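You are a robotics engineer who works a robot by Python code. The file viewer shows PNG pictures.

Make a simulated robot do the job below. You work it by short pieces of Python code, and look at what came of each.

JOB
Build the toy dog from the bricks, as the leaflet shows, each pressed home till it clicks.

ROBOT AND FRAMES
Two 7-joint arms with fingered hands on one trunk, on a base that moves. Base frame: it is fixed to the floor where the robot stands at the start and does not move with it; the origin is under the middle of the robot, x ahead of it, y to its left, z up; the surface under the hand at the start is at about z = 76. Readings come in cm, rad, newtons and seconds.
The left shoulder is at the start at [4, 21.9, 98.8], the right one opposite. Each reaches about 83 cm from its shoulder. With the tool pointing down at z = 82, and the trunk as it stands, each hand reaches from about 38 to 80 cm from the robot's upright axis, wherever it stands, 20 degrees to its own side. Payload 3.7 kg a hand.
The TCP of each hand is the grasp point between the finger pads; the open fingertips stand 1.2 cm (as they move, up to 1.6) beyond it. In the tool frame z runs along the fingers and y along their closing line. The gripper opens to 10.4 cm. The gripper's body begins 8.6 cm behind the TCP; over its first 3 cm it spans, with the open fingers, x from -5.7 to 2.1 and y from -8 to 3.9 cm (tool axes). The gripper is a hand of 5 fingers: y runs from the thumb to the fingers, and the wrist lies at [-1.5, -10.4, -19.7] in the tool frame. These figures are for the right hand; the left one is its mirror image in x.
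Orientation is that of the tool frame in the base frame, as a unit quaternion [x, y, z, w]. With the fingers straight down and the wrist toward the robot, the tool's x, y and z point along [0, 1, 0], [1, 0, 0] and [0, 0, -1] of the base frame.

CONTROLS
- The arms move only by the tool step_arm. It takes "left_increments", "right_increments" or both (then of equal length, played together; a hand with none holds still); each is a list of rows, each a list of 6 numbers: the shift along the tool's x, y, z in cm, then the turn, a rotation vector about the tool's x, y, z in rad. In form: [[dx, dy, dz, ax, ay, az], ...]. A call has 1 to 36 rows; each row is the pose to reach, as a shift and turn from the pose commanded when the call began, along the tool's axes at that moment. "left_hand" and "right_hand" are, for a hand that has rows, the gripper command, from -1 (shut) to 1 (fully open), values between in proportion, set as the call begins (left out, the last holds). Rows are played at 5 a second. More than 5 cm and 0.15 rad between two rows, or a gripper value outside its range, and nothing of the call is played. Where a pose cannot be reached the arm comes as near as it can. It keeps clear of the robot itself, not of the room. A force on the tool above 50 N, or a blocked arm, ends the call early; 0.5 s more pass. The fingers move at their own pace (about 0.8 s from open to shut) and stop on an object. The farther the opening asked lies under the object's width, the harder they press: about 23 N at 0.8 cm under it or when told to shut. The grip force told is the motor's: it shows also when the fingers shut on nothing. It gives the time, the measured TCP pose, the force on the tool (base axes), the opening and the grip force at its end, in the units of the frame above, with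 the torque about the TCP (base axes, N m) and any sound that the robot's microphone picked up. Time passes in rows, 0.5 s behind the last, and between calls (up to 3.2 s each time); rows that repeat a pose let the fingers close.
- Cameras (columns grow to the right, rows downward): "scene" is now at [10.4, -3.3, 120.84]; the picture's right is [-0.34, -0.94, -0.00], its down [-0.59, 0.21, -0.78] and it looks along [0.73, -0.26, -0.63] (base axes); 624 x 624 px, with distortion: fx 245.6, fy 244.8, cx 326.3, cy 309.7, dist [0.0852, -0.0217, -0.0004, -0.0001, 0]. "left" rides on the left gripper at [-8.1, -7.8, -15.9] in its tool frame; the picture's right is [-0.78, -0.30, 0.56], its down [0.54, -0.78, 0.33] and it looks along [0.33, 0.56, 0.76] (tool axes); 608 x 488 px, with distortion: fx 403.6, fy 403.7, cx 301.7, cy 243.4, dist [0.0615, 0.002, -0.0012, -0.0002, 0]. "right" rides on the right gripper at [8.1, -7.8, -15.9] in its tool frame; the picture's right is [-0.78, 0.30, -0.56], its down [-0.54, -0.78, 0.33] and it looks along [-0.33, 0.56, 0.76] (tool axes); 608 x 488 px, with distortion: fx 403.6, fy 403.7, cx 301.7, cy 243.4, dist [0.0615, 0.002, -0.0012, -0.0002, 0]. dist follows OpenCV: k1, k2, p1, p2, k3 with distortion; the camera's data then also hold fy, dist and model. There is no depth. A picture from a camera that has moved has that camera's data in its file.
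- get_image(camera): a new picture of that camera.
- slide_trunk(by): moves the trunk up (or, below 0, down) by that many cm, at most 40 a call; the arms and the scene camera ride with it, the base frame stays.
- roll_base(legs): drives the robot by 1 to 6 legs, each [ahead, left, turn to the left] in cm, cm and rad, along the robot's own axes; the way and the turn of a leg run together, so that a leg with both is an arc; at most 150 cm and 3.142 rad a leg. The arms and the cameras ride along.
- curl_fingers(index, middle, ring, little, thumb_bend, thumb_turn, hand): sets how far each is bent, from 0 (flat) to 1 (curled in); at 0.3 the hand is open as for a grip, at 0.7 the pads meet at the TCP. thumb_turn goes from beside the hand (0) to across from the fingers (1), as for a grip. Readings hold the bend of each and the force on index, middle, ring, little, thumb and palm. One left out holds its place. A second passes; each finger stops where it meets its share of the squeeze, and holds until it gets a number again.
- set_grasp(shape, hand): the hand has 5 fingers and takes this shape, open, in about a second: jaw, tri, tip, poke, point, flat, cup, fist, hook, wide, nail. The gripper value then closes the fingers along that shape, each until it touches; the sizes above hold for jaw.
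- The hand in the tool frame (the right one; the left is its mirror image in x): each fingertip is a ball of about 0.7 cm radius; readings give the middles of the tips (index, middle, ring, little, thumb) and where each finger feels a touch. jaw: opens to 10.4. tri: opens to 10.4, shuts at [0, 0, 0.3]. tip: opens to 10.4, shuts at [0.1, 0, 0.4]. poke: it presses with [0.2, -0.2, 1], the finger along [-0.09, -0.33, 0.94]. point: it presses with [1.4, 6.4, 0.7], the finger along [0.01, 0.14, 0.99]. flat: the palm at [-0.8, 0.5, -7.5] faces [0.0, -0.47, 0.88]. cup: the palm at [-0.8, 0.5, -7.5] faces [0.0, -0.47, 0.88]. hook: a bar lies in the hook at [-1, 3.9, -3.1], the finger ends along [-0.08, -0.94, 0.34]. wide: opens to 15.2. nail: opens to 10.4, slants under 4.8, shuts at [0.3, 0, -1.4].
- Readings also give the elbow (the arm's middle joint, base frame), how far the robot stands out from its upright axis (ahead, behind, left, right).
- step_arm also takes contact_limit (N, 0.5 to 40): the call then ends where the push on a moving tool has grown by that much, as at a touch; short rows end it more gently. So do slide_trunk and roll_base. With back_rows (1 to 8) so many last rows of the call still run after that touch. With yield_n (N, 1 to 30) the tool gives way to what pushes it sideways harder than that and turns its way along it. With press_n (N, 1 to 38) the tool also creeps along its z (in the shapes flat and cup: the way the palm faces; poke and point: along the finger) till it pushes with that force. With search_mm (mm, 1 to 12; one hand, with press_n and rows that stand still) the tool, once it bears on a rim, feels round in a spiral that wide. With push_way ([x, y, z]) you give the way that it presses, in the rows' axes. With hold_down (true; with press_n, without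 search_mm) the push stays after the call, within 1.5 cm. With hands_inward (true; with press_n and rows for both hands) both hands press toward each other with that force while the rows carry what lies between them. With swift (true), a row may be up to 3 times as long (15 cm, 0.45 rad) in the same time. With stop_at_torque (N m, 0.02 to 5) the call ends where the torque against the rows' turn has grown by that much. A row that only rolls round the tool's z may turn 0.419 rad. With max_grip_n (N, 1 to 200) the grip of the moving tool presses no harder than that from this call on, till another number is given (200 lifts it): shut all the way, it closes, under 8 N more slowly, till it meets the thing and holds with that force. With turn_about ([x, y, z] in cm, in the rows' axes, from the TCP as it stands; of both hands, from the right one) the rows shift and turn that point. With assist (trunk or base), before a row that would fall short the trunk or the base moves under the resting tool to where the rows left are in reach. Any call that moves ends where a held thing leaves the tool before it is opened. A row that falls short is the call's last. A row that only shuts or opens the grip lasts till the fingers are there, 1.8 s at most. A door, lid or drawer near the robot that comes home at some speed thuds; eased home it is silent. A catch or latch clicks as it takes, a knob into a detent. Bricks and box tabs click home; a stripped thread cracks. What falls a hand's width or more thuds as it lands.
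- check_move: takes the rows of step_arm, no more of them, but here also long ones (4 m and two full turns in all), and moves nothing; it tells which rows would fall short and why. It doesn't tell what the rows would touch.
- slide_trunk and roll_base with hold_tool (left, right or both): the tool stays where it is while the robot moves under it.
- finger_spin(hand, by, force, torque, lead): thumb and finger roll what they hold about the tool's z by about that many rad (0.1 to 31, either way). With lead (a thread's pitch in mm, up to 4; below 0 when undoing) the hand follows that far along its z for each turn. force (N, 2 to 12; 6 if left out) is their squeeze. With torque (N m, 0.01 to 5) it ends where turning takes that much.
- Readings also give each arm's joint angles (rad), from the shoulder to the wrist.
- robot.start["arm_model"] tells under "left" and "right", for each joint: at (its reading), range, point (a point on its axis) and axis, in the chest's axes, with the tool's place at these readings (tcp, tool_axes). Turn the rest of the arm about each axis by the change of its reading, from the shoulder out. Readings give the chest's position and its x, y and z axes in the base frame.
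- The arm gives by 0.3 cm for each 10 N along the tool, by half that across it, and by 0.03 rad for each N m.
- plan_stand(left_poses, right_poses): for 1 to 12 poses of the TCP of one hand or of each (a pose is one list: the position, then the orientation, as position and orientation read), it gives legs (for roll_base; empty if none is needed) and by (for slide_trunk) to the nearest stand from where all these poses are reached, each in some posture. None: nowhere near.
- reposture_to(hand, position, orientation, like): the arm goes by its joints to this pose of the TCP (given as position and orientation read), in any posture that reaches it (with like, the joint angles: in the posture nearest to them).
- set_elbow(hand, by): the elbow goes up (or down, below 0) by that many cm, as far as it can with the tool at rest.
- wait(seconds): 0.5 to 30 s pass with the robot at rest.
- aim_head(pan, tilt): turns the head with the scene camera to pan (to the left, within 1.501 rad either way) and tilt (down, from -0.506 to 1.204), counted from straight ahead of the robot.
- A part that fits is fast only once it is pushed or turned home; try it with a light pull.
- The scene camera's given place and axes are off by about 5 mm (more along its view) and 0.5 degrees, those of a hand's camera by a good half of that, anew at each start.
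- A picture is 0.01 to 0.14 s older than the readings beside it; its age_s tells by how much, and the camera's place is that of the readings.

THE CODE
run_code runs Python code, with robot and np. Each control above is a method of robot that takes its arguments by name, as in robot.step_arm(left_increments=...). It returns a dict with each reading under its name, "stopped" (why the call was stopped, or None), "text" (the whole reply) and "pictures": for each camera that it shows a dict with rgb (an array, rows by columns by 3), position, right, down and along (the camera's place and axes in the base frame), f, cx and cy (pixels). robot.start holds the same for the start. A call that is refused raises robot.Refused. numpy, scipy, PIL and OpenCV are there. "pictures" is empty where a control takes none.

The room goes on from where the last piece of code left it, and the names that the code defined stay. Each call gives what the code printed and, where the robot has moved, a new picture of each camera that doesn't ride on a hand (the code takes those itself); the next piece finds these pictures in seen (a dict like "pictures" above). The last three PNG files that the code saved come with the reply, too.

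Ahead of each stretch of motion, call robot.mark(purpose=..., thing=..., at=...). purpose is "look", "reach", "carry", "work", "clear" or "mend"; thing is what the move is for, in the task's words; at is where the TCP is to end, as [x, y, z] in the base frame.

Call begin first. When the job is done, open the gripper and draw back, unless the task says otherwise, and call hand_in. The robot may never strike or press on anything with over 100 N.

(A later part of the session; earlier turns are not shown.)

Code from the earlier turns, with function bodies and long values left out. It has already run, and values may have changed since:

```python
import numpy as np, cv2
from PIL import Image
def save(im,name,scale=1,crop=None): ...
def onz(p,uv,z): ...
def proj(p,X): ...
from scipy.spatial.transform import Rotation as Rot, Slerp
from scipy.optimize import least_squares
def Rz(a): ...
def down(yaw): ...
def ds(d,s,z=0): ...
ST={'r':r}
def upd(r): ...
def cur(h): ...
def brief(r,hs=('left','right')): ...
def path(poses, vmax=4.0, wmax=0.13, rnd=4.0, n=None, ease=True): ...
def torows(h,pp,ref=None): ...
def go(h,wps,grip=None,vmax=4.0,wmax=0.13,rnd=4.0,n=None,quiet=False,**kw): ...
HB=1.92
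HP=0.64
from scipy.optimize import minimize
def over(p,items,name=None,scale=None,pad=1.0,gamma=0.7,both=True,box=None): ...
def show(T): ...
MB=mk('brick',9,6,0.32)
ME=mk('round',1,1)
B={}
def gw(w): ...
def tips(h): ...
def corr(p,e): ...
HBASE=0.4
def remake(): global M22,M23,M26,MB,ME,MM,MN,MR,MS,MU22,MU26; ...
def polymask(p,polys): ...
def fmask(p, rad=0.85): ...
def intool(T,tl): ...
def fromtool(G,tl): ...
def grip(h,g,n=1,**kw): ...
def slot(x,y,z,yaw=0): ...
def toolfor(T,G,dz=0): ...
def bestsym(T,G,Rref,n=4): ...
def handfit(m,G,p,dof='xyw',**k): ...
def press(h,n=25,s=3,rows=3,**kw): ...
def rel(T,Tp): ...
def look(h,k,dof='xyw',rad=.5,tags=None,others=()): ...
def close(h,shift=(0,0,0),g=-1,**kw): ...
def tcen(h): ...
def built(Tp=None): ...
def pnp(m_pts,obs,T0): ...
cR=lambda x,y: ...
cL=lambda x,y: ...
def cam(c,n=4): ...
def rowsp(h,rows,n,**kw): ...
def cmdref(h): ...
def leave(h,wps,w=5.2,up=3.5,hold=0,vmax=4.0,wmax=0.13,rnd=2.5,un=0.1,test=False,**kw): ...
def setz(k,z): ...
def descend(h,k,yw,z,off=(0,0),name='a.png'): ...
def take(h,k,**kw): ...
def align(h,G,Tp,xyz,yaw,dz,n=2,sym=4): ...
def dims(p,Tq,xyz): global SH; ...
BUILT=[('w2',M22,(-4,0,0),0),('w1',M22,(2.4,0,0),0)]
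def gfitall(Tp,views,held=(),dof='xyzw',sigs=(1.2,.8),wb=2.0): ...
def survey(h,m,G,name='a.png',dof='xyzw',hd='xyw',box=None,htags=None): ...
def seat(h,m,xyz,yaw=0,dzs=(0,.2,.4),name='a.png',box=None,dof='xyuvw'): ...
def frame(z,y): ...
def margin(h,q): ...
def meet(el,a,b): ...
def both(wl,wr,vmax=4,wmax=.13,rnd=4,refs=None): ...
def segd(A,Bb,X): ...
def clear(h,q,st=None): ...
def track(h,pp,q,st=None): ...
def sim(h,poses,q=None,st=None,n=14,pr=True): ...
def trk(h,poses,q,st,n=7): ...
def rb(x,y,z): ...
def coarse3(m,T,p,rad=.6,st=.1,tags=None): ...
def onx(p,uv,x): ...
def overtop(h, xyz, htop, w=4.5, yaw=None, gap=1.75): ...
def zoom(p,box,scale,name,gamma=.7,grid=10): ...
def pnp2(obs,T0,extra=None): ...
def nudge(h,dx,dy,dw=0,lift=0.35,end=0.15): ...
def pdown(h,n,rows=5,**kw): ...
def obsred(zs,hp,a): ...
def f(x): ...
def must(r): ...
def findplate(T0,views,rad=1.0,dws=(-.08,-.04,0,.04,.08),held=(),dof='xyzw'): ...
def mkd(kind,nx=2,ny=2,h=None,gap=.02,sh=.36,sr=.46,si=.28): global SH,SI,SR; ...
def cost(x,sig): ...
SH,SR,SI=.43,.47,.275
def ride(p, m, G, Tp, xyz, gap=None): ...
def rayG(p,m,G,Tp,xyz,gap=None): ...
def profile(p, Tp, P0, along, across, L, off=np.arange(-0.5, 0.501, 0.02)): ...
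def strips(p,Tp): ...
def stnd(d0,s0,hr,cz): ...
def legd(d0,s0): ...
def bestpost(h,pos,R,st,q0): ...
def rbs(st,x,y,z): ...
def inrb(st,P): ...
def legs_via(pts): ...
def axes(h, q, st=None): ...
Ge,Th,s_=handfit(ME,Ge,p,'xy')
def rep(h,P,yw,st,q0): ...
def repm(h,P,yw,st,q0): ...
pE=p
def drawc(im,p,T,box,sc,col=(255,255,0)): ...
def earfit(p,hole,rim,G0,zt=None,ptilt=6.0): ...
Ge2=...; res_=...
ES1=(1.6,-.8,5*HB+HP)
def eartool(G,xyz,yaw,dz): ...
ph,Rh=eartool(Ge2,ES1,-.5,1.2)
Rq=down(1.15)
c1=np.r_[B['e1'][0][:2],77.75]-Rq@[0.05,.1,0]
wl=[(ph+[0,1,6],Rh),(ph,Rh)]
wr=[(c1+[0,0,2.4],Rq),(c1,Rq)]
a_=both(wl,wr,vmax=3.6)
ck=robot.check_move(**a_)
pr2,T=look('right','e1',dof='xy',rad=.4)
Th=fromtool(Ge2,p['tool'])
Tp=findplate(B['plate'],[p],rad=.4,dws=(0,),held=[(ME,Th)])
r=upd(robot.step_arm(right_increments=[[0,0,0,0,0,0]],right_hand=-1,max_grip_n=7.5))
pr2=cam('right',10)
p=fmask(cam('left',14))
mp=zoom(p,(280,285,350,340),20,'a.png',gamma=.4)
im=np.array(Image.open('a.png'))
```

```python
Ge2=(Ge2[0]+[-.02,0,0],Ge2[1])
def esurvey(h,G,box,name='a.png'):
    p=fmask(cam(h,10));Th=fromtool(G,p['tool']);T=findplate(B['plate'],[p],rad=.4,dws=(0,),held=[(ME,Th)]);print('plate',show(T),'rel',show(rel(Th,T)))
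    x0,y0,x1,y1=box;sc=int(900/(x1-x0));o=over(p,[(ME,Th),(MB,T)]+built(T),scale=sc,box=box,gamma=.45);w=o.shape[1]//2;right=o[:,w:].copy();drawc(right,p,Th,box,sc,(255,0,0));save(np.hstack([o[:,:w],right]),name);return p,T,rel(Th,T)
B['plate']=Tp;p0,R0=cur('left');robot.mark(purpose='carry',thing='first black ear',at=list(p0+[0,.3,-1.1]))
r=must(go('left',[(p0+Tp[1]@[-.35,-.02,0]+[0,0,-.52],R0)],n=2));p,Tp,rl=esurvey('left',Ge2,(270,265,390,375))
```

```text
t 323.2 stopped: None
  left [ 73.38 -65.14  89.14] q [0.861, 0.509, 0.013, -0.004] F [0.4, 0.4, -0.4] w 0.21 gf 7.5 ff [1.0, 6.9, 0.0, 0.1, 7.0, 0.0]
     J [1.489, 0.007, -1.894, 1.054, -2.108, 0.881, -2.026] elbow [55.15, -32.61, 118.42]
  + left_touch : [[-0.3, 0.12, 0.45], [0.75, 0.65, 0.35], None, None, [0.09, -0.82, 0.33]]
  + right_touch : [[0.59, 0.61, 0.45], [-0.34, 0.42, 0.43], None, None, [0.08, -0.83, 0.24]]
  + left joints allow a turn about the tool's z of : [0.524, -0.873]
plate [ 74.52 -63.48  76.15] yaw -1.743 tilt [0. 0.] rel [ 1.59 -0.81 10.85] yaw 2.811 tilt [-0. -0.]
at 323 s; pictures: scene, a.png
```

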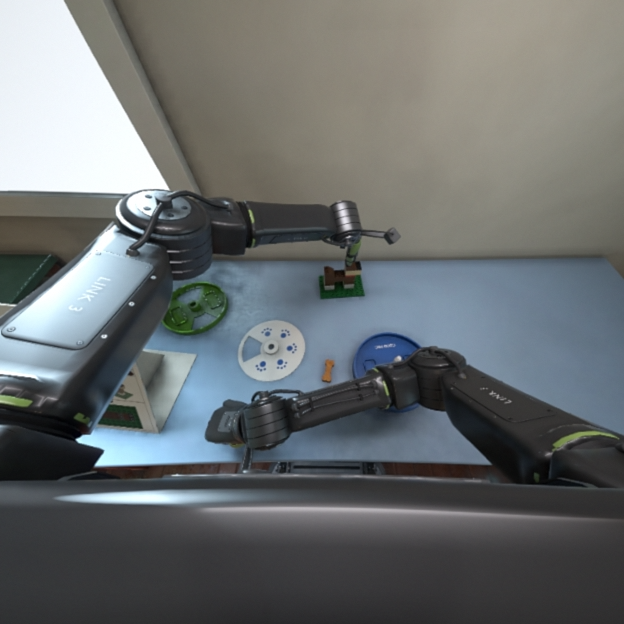

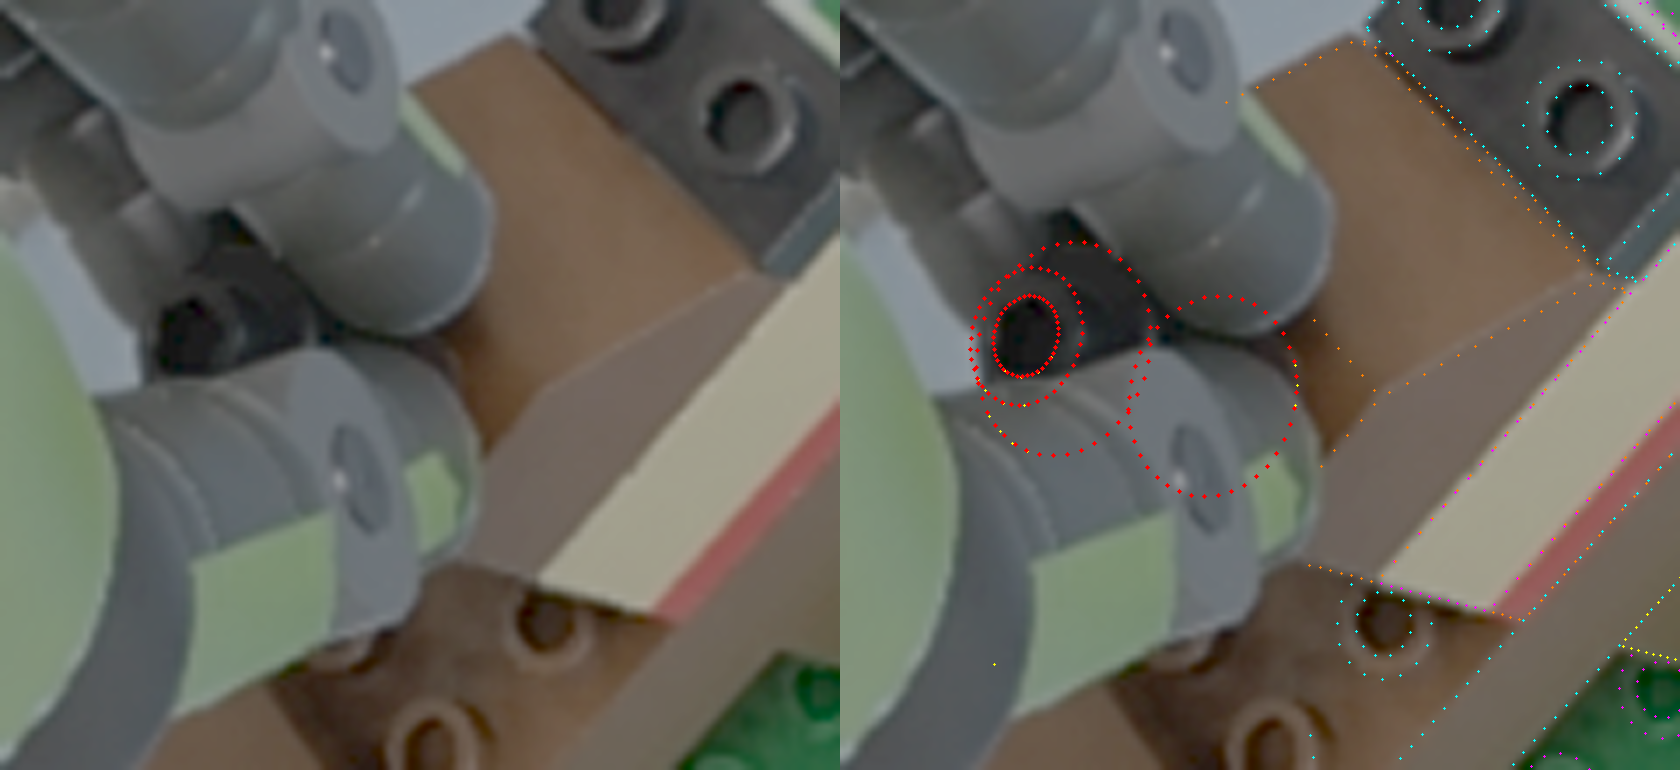

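```python
B['plate']=Tp;robot.mark(purpose='work',thing='first black ear',at=list(cur('left')[0]-[0,0,.6]))
r=must(pdown('left',3.5,rows=5));print(tips('left'));p,Tp,rl=esurvey('left',Ge2,(270,265,390,375))
```

```text
t 324.4 stopped: None
  left [ 73.51 -65.07  89.03] q [0.861, 0.509, 0.013, -0.004] F [-0.3, 0.0, 3.6] w 0.24 gf 7.7 ff [1.0, 7.2, 0.1, 0.0, 7.8, 0.0]
     J [1.485, 0.007, -1.895, 1.051, -2.112, 0.878, -2.025] elbow [55.35, -32.78, 118.27]
  + left_mean force : [-0.22, 0.19, 2.83]
  + left_touch : [[-0.29, 0.12, 0.44], [0.69, 0.61, 0.35], None, None, [0.24, -0.76, 0.3]]
  + right_mean force : [0.09, -0.01, 0.17]
  + right_touch : [[0.55, 0.58, 0.35], [-0.54, 0.39, 0.32], None, None, [0.07, -0.81, 0.34]]
  + left joints allow a turn about the tool's z of : [0.524, -0.873]
[[-0.82  0.2   0.37]
 [ 0.8   0.95  0.37]
 [ 2.62 -0.44 -6.51]
 [ 3.7  -0.63 -7.11]
 [-0.02 -1.1   0.31]]
plate [ 74.61 -63.44  76.2 ] yaw -1.743 tilt [0. 0.] rel [ 1.56 -0.77 10.69] yaw 2.811 tilt [-0. -0.]
at 324 s; pictures: scene, a.png
```

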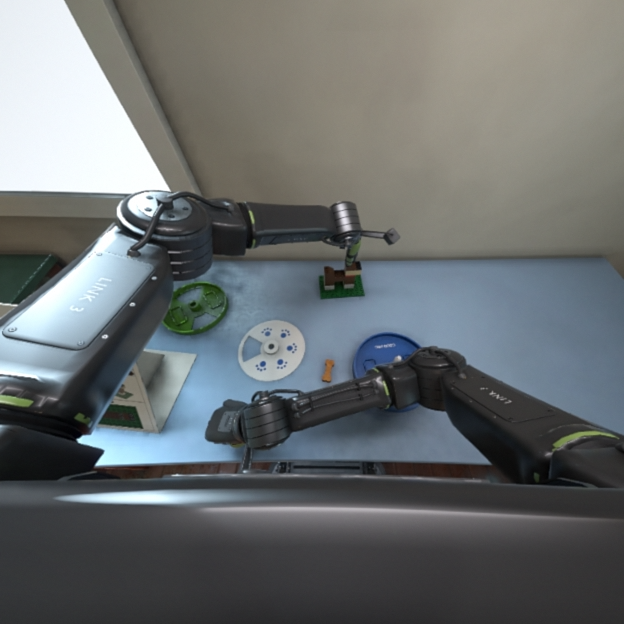

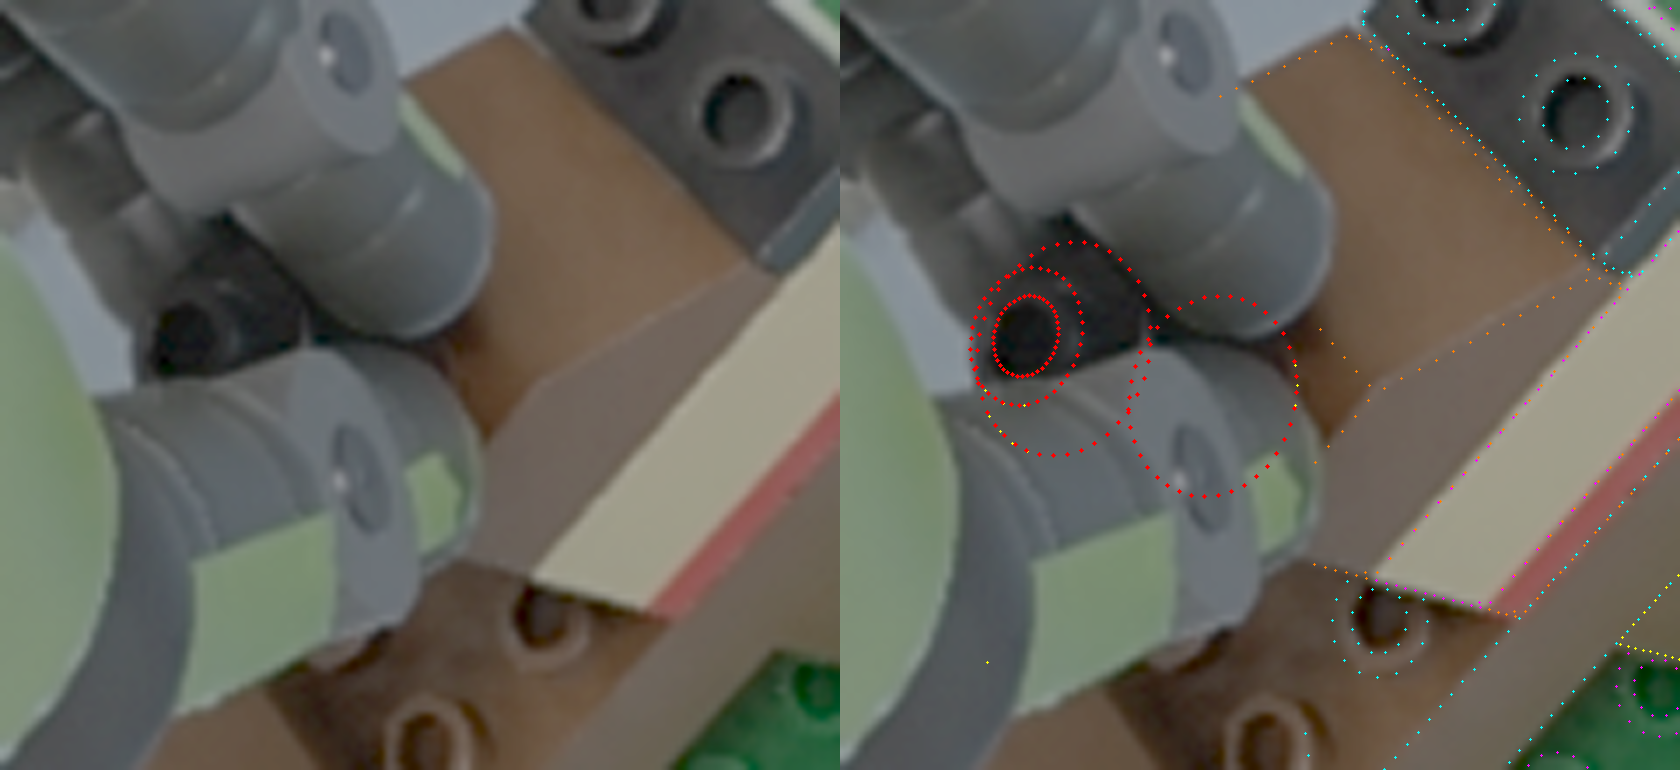

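```python
B['plate']=Tp
r=pdown('left',10,rows=7,max_grip_n=13,left_hand=-1);print(tips('left'));p,Tp,rl=esurvey('left',Ge2,(270,265,390,375))
```

```text
t 326.0 stopped: None
  left [ 73.47 -65.08  88.97] q [0.861, 0.509, 0.013, -0.003] F [-0.1, 0.5, 9.2] w 0.4 gf 13.0 ff [2.5, 12.7, 0.1, 0.1, 13.7, 0.0]
     J [1.48, 0.002, -1.897, 1.04, -2.115, 0.873, -2.026] elbow [55.21, -32.8, 118.22]
  + left_mean force : [-1.19, 0.85, 8.23]
  + left_touch : [[-0.27, -0.21, 0.3], [0.77, 0.64, 0.24], None, None, [0.01, -0.84, 0.3]]
  + right_mean force : [-0.03, -0.02, 0.07]
  + right_touch : [[0.6, 0.57, 0.38], [-0.52, 0.36, 0.34], None, None, [0.1, -0.78, 0.3]]
  + left joints allow a turn about the tool's z of : [0.524, -0.873]
[[-0.88  0.14  0.24]
 [ 0.9   1.06  0.32]
 [ 2.62 -0.44 -6.51]
 [ 3.7  -0.63 -7.11]
 [-0.1  -0.98  0.22]]
plate [ 74.56 -63.42  76.33] yaw -1.743 tilt [0. 0.] rel [ 1.59 -0.76 10.5 ] yaw 2.811 tilt [-0.   -0.01]
at 326 s; pictures: scene, a.png
```

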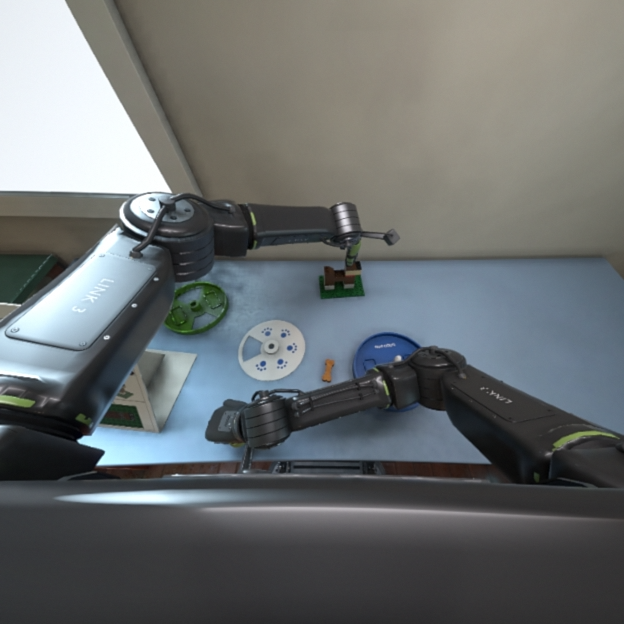

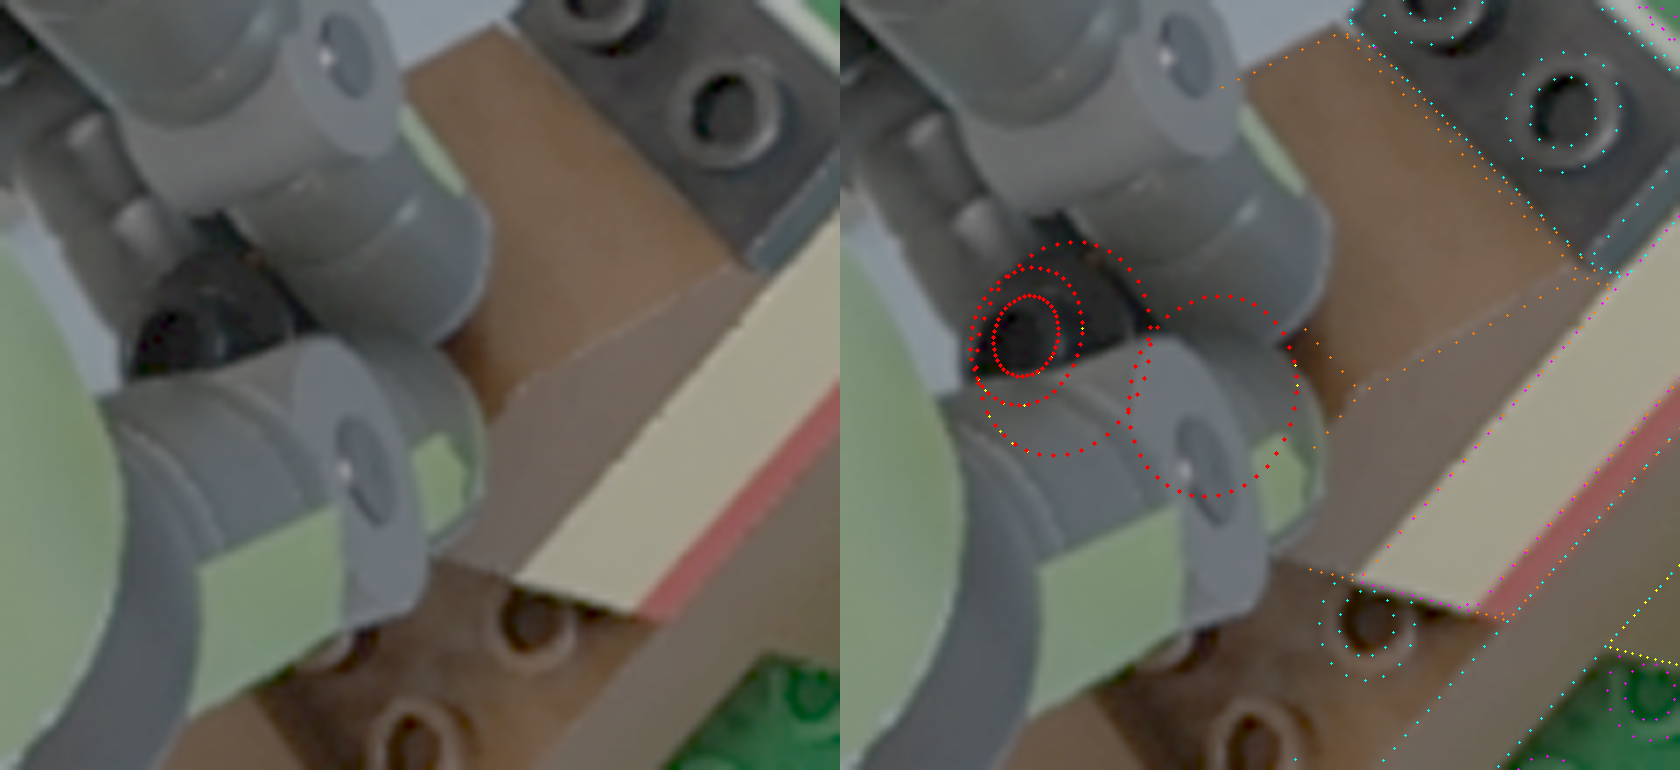

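```python
p=fmask(cam('left',16));Tp=gfitall(Tp,[p],[(ME,fromtool(Ge2,p['tool']))]);print(show(Tp))
mp=zoom(p,(280,285,350,340),20,'a.png',gamma=.4);im=np.array(Image.open('a.png'))
for gp,col in((.43,(255,255,0)),(.2,(255,0,0))):
    drawc(im,p,(Tp[0]+Tp[1]@[1.6,-.8,HBASE+5*HB+HP+gp],Tp[1]),(280,285),20,col)
save(im,'a.png');zoom(p,(280,285,350,340),20,'b.png',gamma=.33)
def relpt(p,Tp,uv,z): return Tp[1].T@(onz(p,uv,Tp[0][2]+HBASE+z)[0]-Tp[0])
ps=cam('scene',16);zoom(ps,(335,245,375,285),24,'c.png',gamma=.55)
```

```text
[ 74.57 -63.42  76.33] yaw -1.743 tilt [0. 0.]
at 326 s; pictures: a.png, b.png, c.png
```

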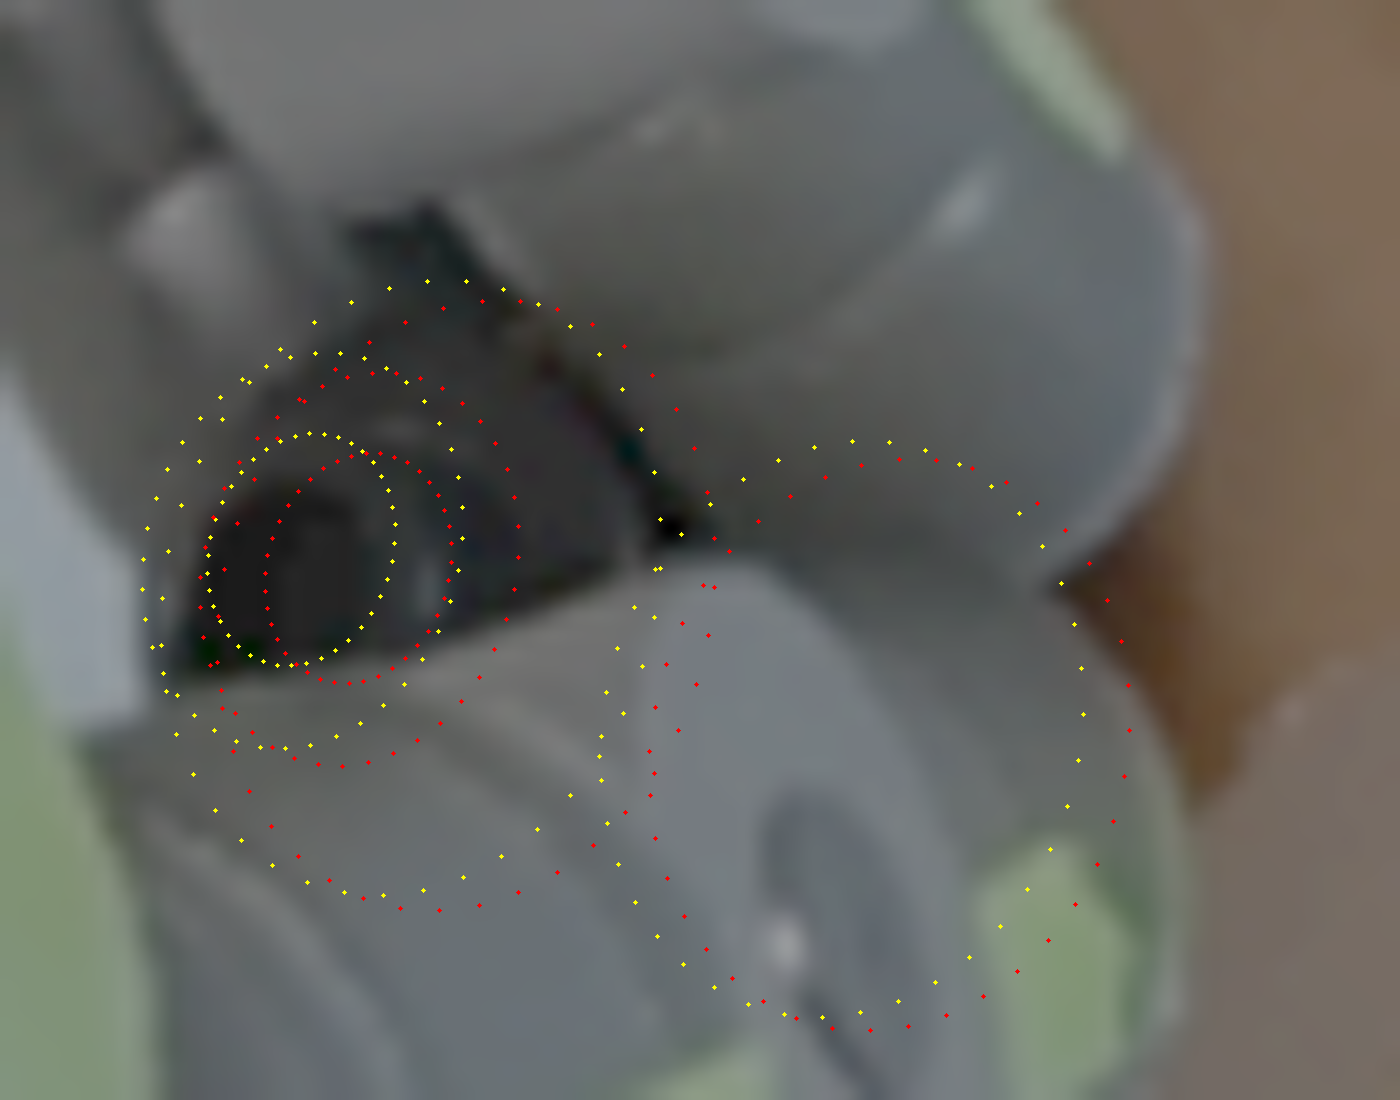

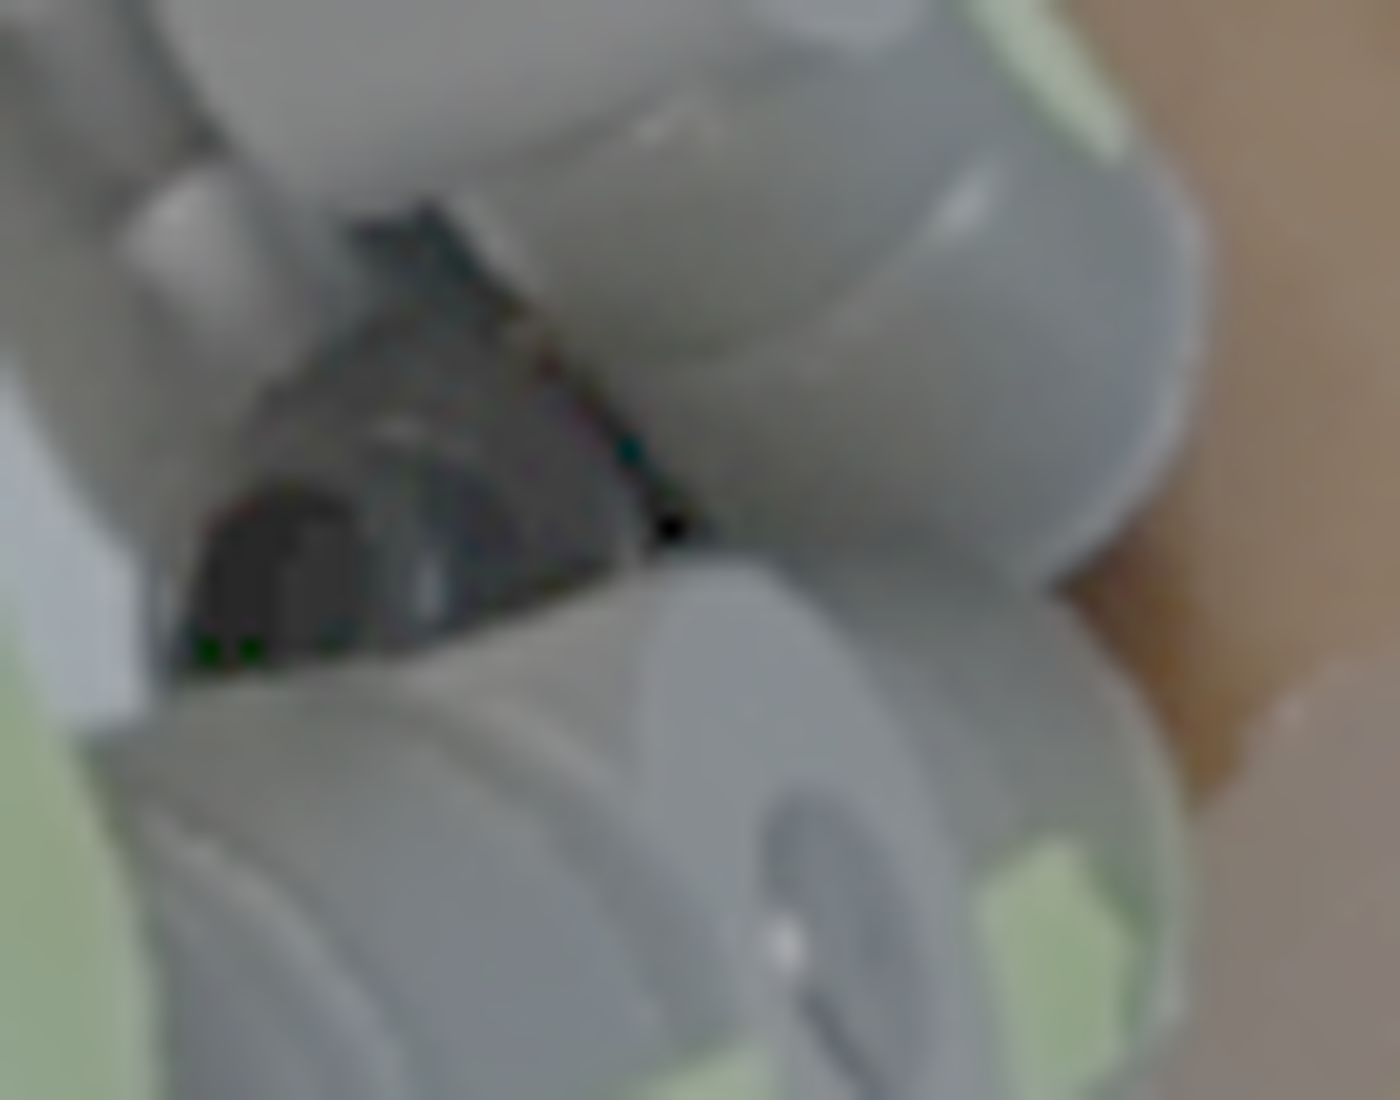

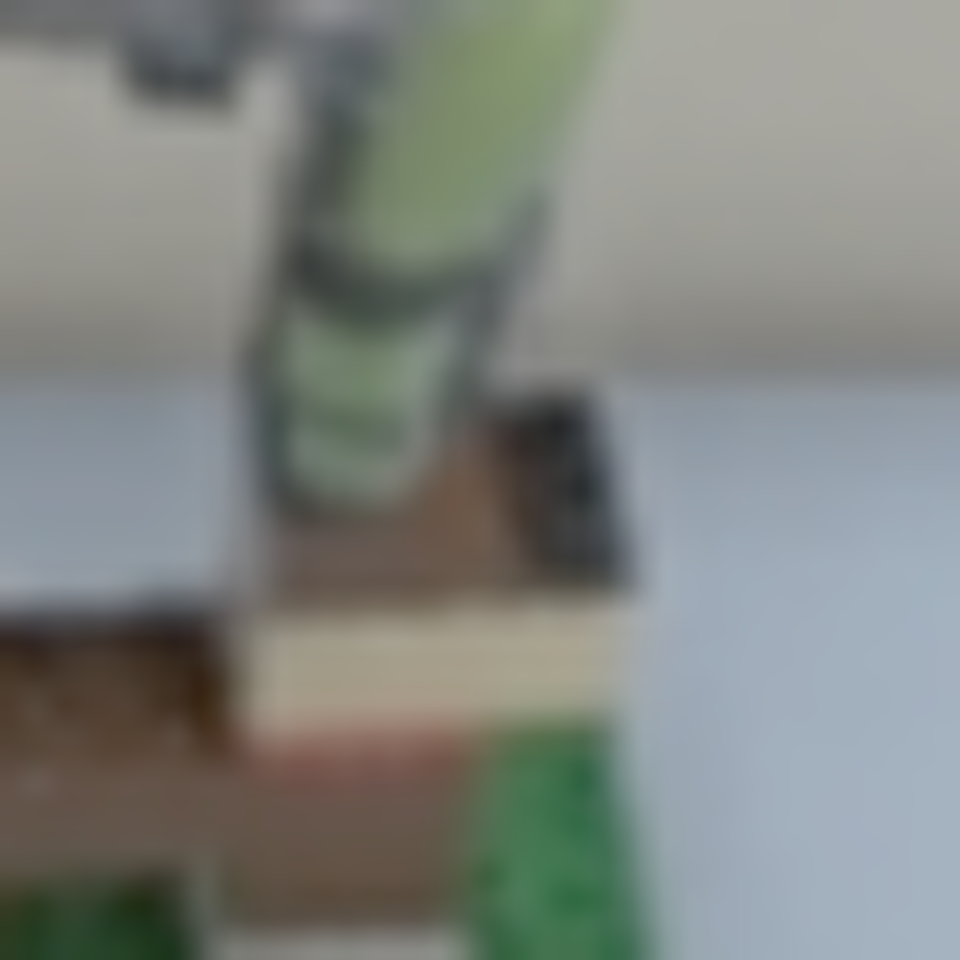

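```python
hole=np.array(mp(278,600));o=relpt(p,Tp,hole,5*HB+HP+.43+HB+SH);print(o);e=o[:2]-[1.6,-.8];print('offset',e)
B['plate']=Tp;p_load=p
r=must(nudge('left',-e[0],-e[1],0,lift=.95,end=.8));print(tips('left'))
p=fmask(cam('left',16));Tp=gfitall(Tp,[p],[(ME,fromtool(Ge2,p['tool']))]);print(show(Tp))
mp=zoom(p,(280,285,350,340),20,'a.png',gamma=.35);im=np.array(Image.open('a.png'))
drawc(im,p,(Tp[0]+Tp[1]@[1.6,-.8,HBASE+5*HB+HP+.6],Tp[1]),(280,285),20);save(im,'a.png');print(cur('left')[0][2]-Tp[0][2],p_load['tool'][0][2]-B['plate'][0][2])
```

```text
[ 1.48 -0.84 13.42]
offset [-0.12 -0.04]
t 326.9 stopped: None
  left [ 73.53 -65.29  89.11] q [0.861, 0.509, 0.013, -0.005] F [-0.3, 0.6, -0.5] w 0.19 gf 13.0 ff [0.1, 10.0, 0.0, 0.1, 12.5, 0.0]
     J [1.485, 0.002, -1.894, 1.045, -2.107, 0.881, -2.03] elbow [55.21, -32.79, 117.78]
  + left_touch : [None, [0.76, 0.62, 0.41], None, None, [-0.11, -0.69, 0.35]]
  + right_touch : [[0.67, 0.62, 0.41], [-0.5, 0.49, 0.28], None, None, [0.15, -0.81, 0.32]]
  + left joints allow a turn about the tool's z of : [0.524, -0.873]
[[-0.83 -0.11  0.27]
 [ 0.87  0.96  0.42]
 [ 2.62 -0.44 -6.51]
 [ 3.7  -0.63 -7.11]
 [-0.12 -0.99  0.35]]
[ 74.64 -63.47  76.2 ] yaw -1.743 tilt [0. 0.]
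12.905096595330022 12.644743891125273
at 327 s; pictures: scene, a.png
```

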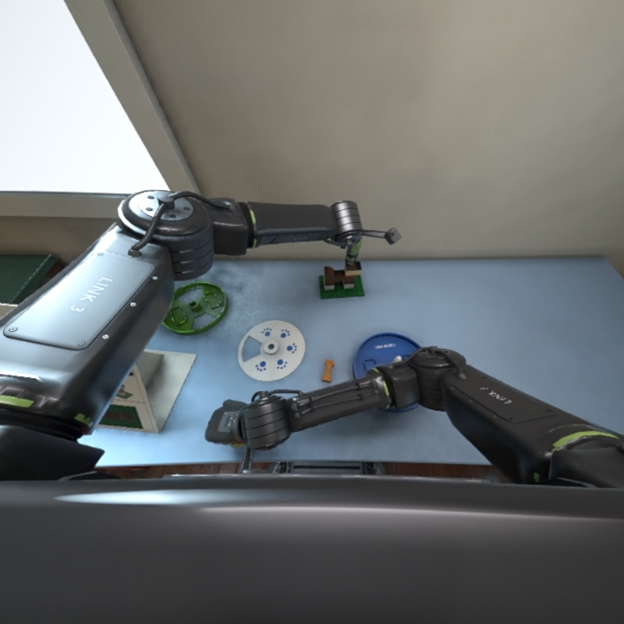

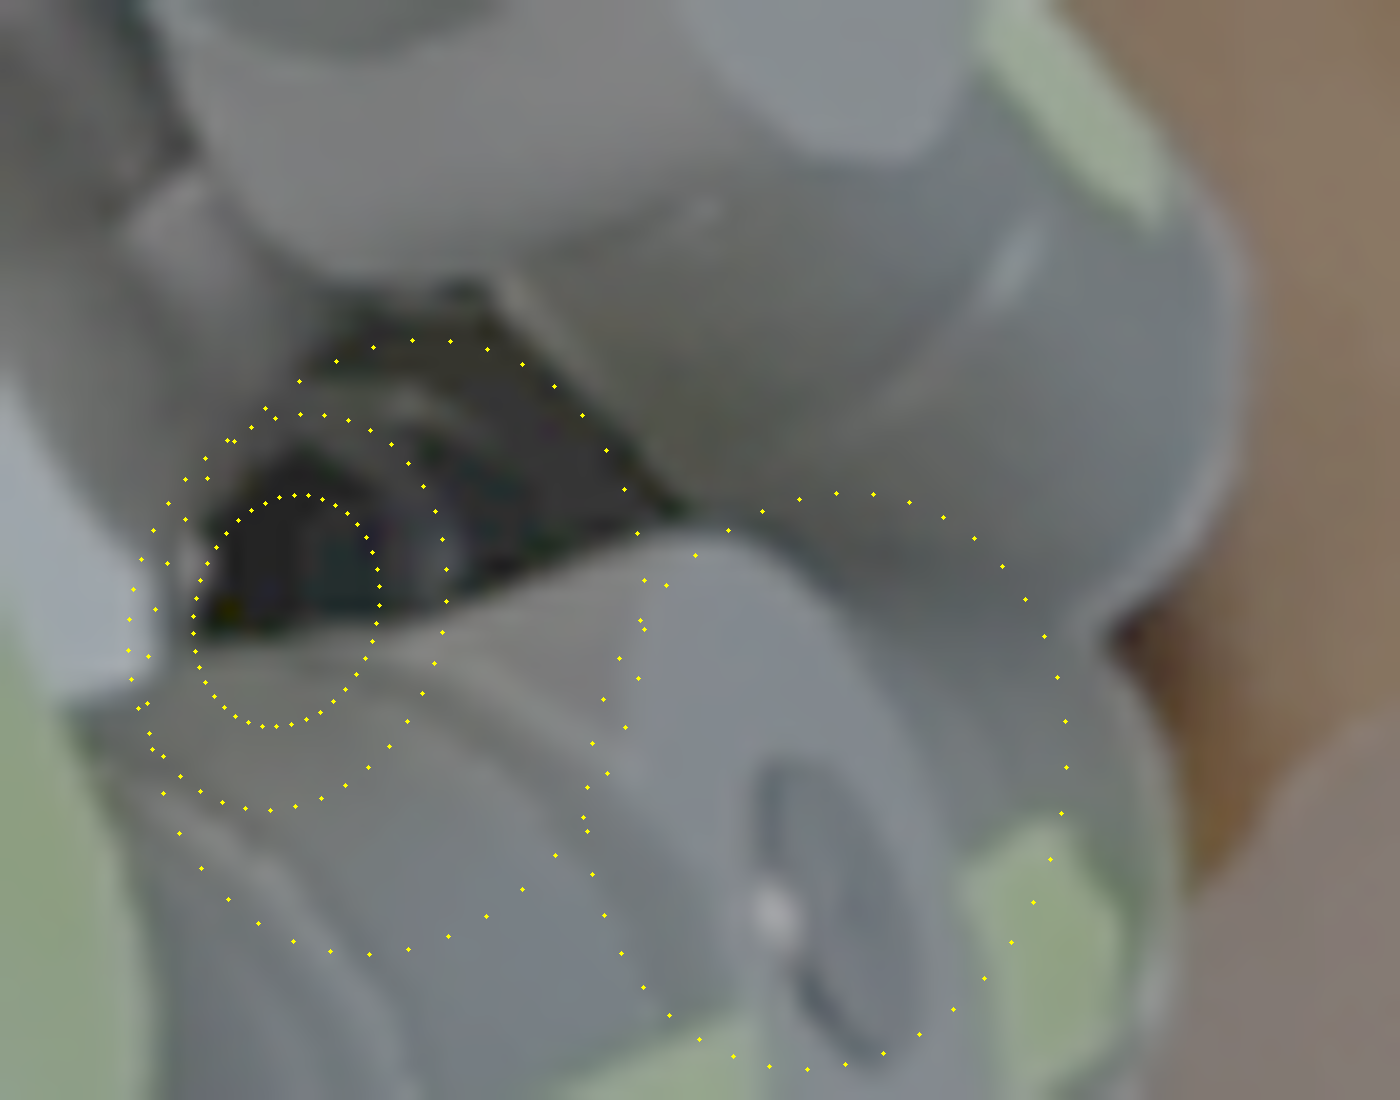

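```python
B['plate']=Tp;p0,R0=cur('left');d=R0.T@(Tp[1]@[-0.04,-0.012,0])
r=rowsp('left',[list(d)+[0,0,0]]*8,10,push_way=list(map(float,R0.T@[0,0,-1])));print(tips('left'))
p=fmask(cam('left',16));Tp=gfitall(Tp,[p],[(ME,fromtool(Ge2,p['tool']))]);print(show(Tp),cur('left')[0][2]-Tp[0][2])
mp=zoom(p,(280,285,350,340),20,'a.png',gamma=.35);im=np.array(Image.open('a.png'))
for gp,col in((.43,(255,255,0)),(.0,(255,0,0))): drawc(im,p,(Tp[0]+Tp[1]@[1.6,-.8,HBASE+5*HB+HP+gp],Tp[1]),(280,285),20,col)
save(im,'a.png')
```

```text
t 328.7 stopped: None
  left [ 73.52 -65.31  88.33] q [0.861, 0.509, 0.012, -0.003] F [-1.1, -0.1, 9.4] w 0.35 gf 13.6 ff [0.0, 12.2, 0.0, 0.0, 15.3, 0.1]
     J [1.47, -0.007, -1.899, 1.025, -2.115, 0.866, -2.03] elbow [55.05, -32.82, 117.78]
  + left_mean force : [-0.58, 0.14, 7.4]
  + left_touch : [None, [0.78, 0.6, 0.36], None, None, [0.01, -0.69, 0.25]]
  + right_mean force : [0.14, -0.22, -0.21]
  + right_touch : [[0.62, 0.6, 0.3], [-0.52, 0.47, 0.41], None, None, [0.15, -0.8, 0.22]]
  + left joints allow a turn about the tool's z of : [0.524, -0.873]
  + heard : click
[[-0.79  0.    0.17]
 [ 0.91  1.03  0.29]
 [ 2.62 -0.44 -6.51]
 [ 3.7  -0.63 -7.11]
 [-0.06 -1.02  0.21]]
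[ 74.65 -63.42  76.09] yaw -1.740 tilt [0. 0.] 12.243842611205736
at 329 s; pictures: scene, a.png
```

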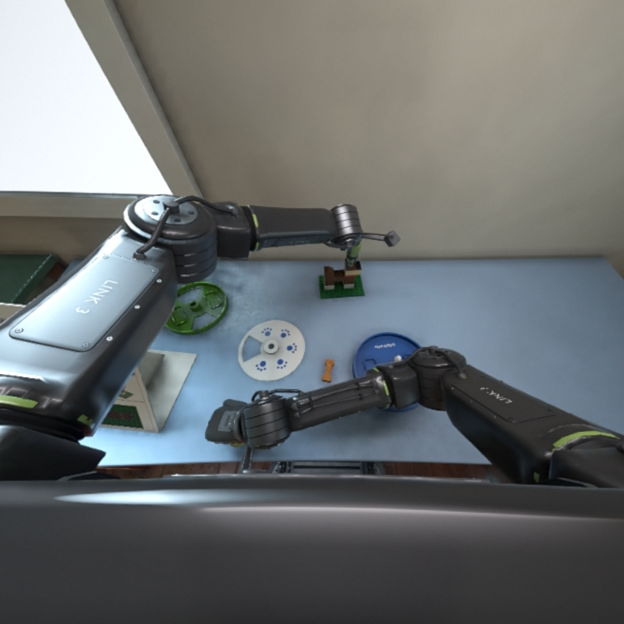

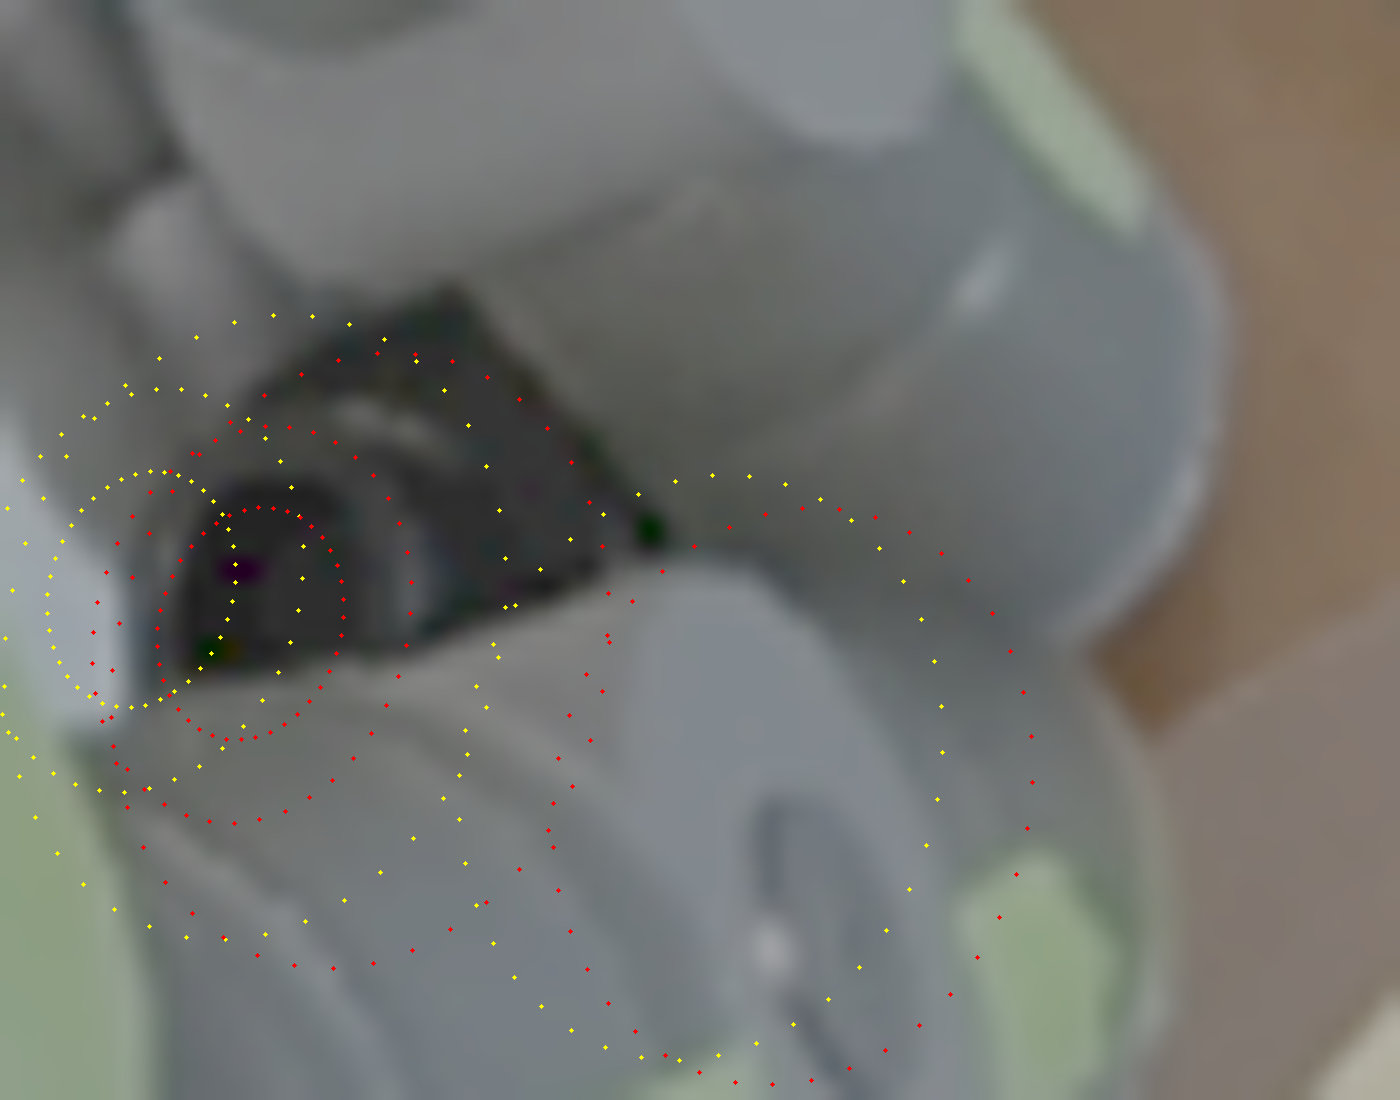

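```python
BUILT.append(('e2',ME,ES1,0));B['plate']=Tp
pl,Rl=cur('left');pr_,Rr=cur('right');Lw=ds(80,-17,101)
robot.mark(purpose='clear',thing='first black ear',at=list(Lw))
ppl=[(pl+[0,0,.05],Rl),(pl+[0,0,.1],Rl),(pl+[0,0,.2],Rl)]+path([(pl+[0,0,.2],Rl),(pl+[0,0,5],down(-.5)),(Lw,down(-.4))],rnd=2.5)
n=len(ppl);ppr=path([(pr_,Rr),(pr_+[0,0,5],Rr),(ds(50,-24,91),Rr)],n=n,rnd=2.5)
for h,pp in(('left',ppl),('right',ppr)):
    e,m_,Q=track(h,pp,np.array(ST['r'][h+'_joint angles']));print(h,e,m_,np.array([clear(h,q_) for q_ in Q]).min(0))
a_=dict(left_increments=torows('left',ppl,cmdref('left')),right_increments=torows('right',ppr));ck=robot.check_move(**a_);print(n,ck['text'])
assert 'every row' in ck['text']
r=upd(robot.step_arm(**a_,left_hand=gw(3.6)));brief(r);must(r);print(tips('right'),clear('right',np.array(r['right_joint angles'])))
ps=cam('scene',12);over(ps,[(MB,B['plate'])]+built(),'a.png',scale=12,box=(312,248,374,302))
pE1=cam('right',16);mp=zoom(pE1,(250,280,330,350),16,'b.png',gamma=.45)
```

```text
left 5.3663836110624154e-05 0.376564005970274 [13.05 12.9  24.  ]
right 1.080605931822643e-05 0.3740001884037399 [15.38  3.07  5.71]
14 every row is in reach
left fingertips at the last pose, as now bent (base frame): [[72.3, -38.0, 101.1], [73.9, -36.8, 101.0], [73.3, -34.7, 107.8], [73.6, -33.7, 108.4], [71.7, -37.0, 101.1]]
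right fingertips at the last pose, as now bent (base frame): [[41.3, -35.1, 90.5], [42.9, -36.0, 90.5], [43.9, -37.8, 97.5], [44.9, -38.4, 97.9], [41.2, -37.6, 90.6]]
t 332.1 stopped: None
  left [ 72.74 -37.41 101.28] q [0.834, 0.552, -0.001, 0.0] F [0.1, 0.2, -0.3] w 3.64 gf 0.0 ff [0.0, 0.0, 0.1, 0.0, 0.1, 0.1]
     J [1.798, 0.894, -1.873, 1.878, -2.016, 1.009, -2.126] elbow [51.55, -5.74, 125.88]
  right [ 41.81 -36.16  90.93] q [0.211, 0.977, -0.002, 0.0] F [0.2, -0.4, -0.5] w 0.72 gf 7.4 ff [5.8, 2.6, 0.1, 0.0, 7.4, 0.0]
     J [0.935, 0.154, -1.471, 2.142, 0.74, -1.304, 0.449] elbow [37.85, -74.6, 102.94]
  + right_touch : [[0.58, 0.63, 0.36], [-0.49, 0.53, 0.42], None, None, [0.17, -0.84, 0.26]]
  + left joints allow a turn about the tool's z of : [0.524, -5.585]
  + right joints allow a turn about the tool's z of : [1.047, -2.443]
[[ 0.89  0.92  0.4 ]
 [-0.89  0.79  0.44]
 [-2.52 -0.53 -6.57]
 [-3.7  -0.59 -7.02]
 [ 0.13 -1.38  0.35]] [20.56 15.45 10.4 ]
a.png box 312 248 374 302 scale 12
at 332 s; pictures: scene, a.png, b.png
```

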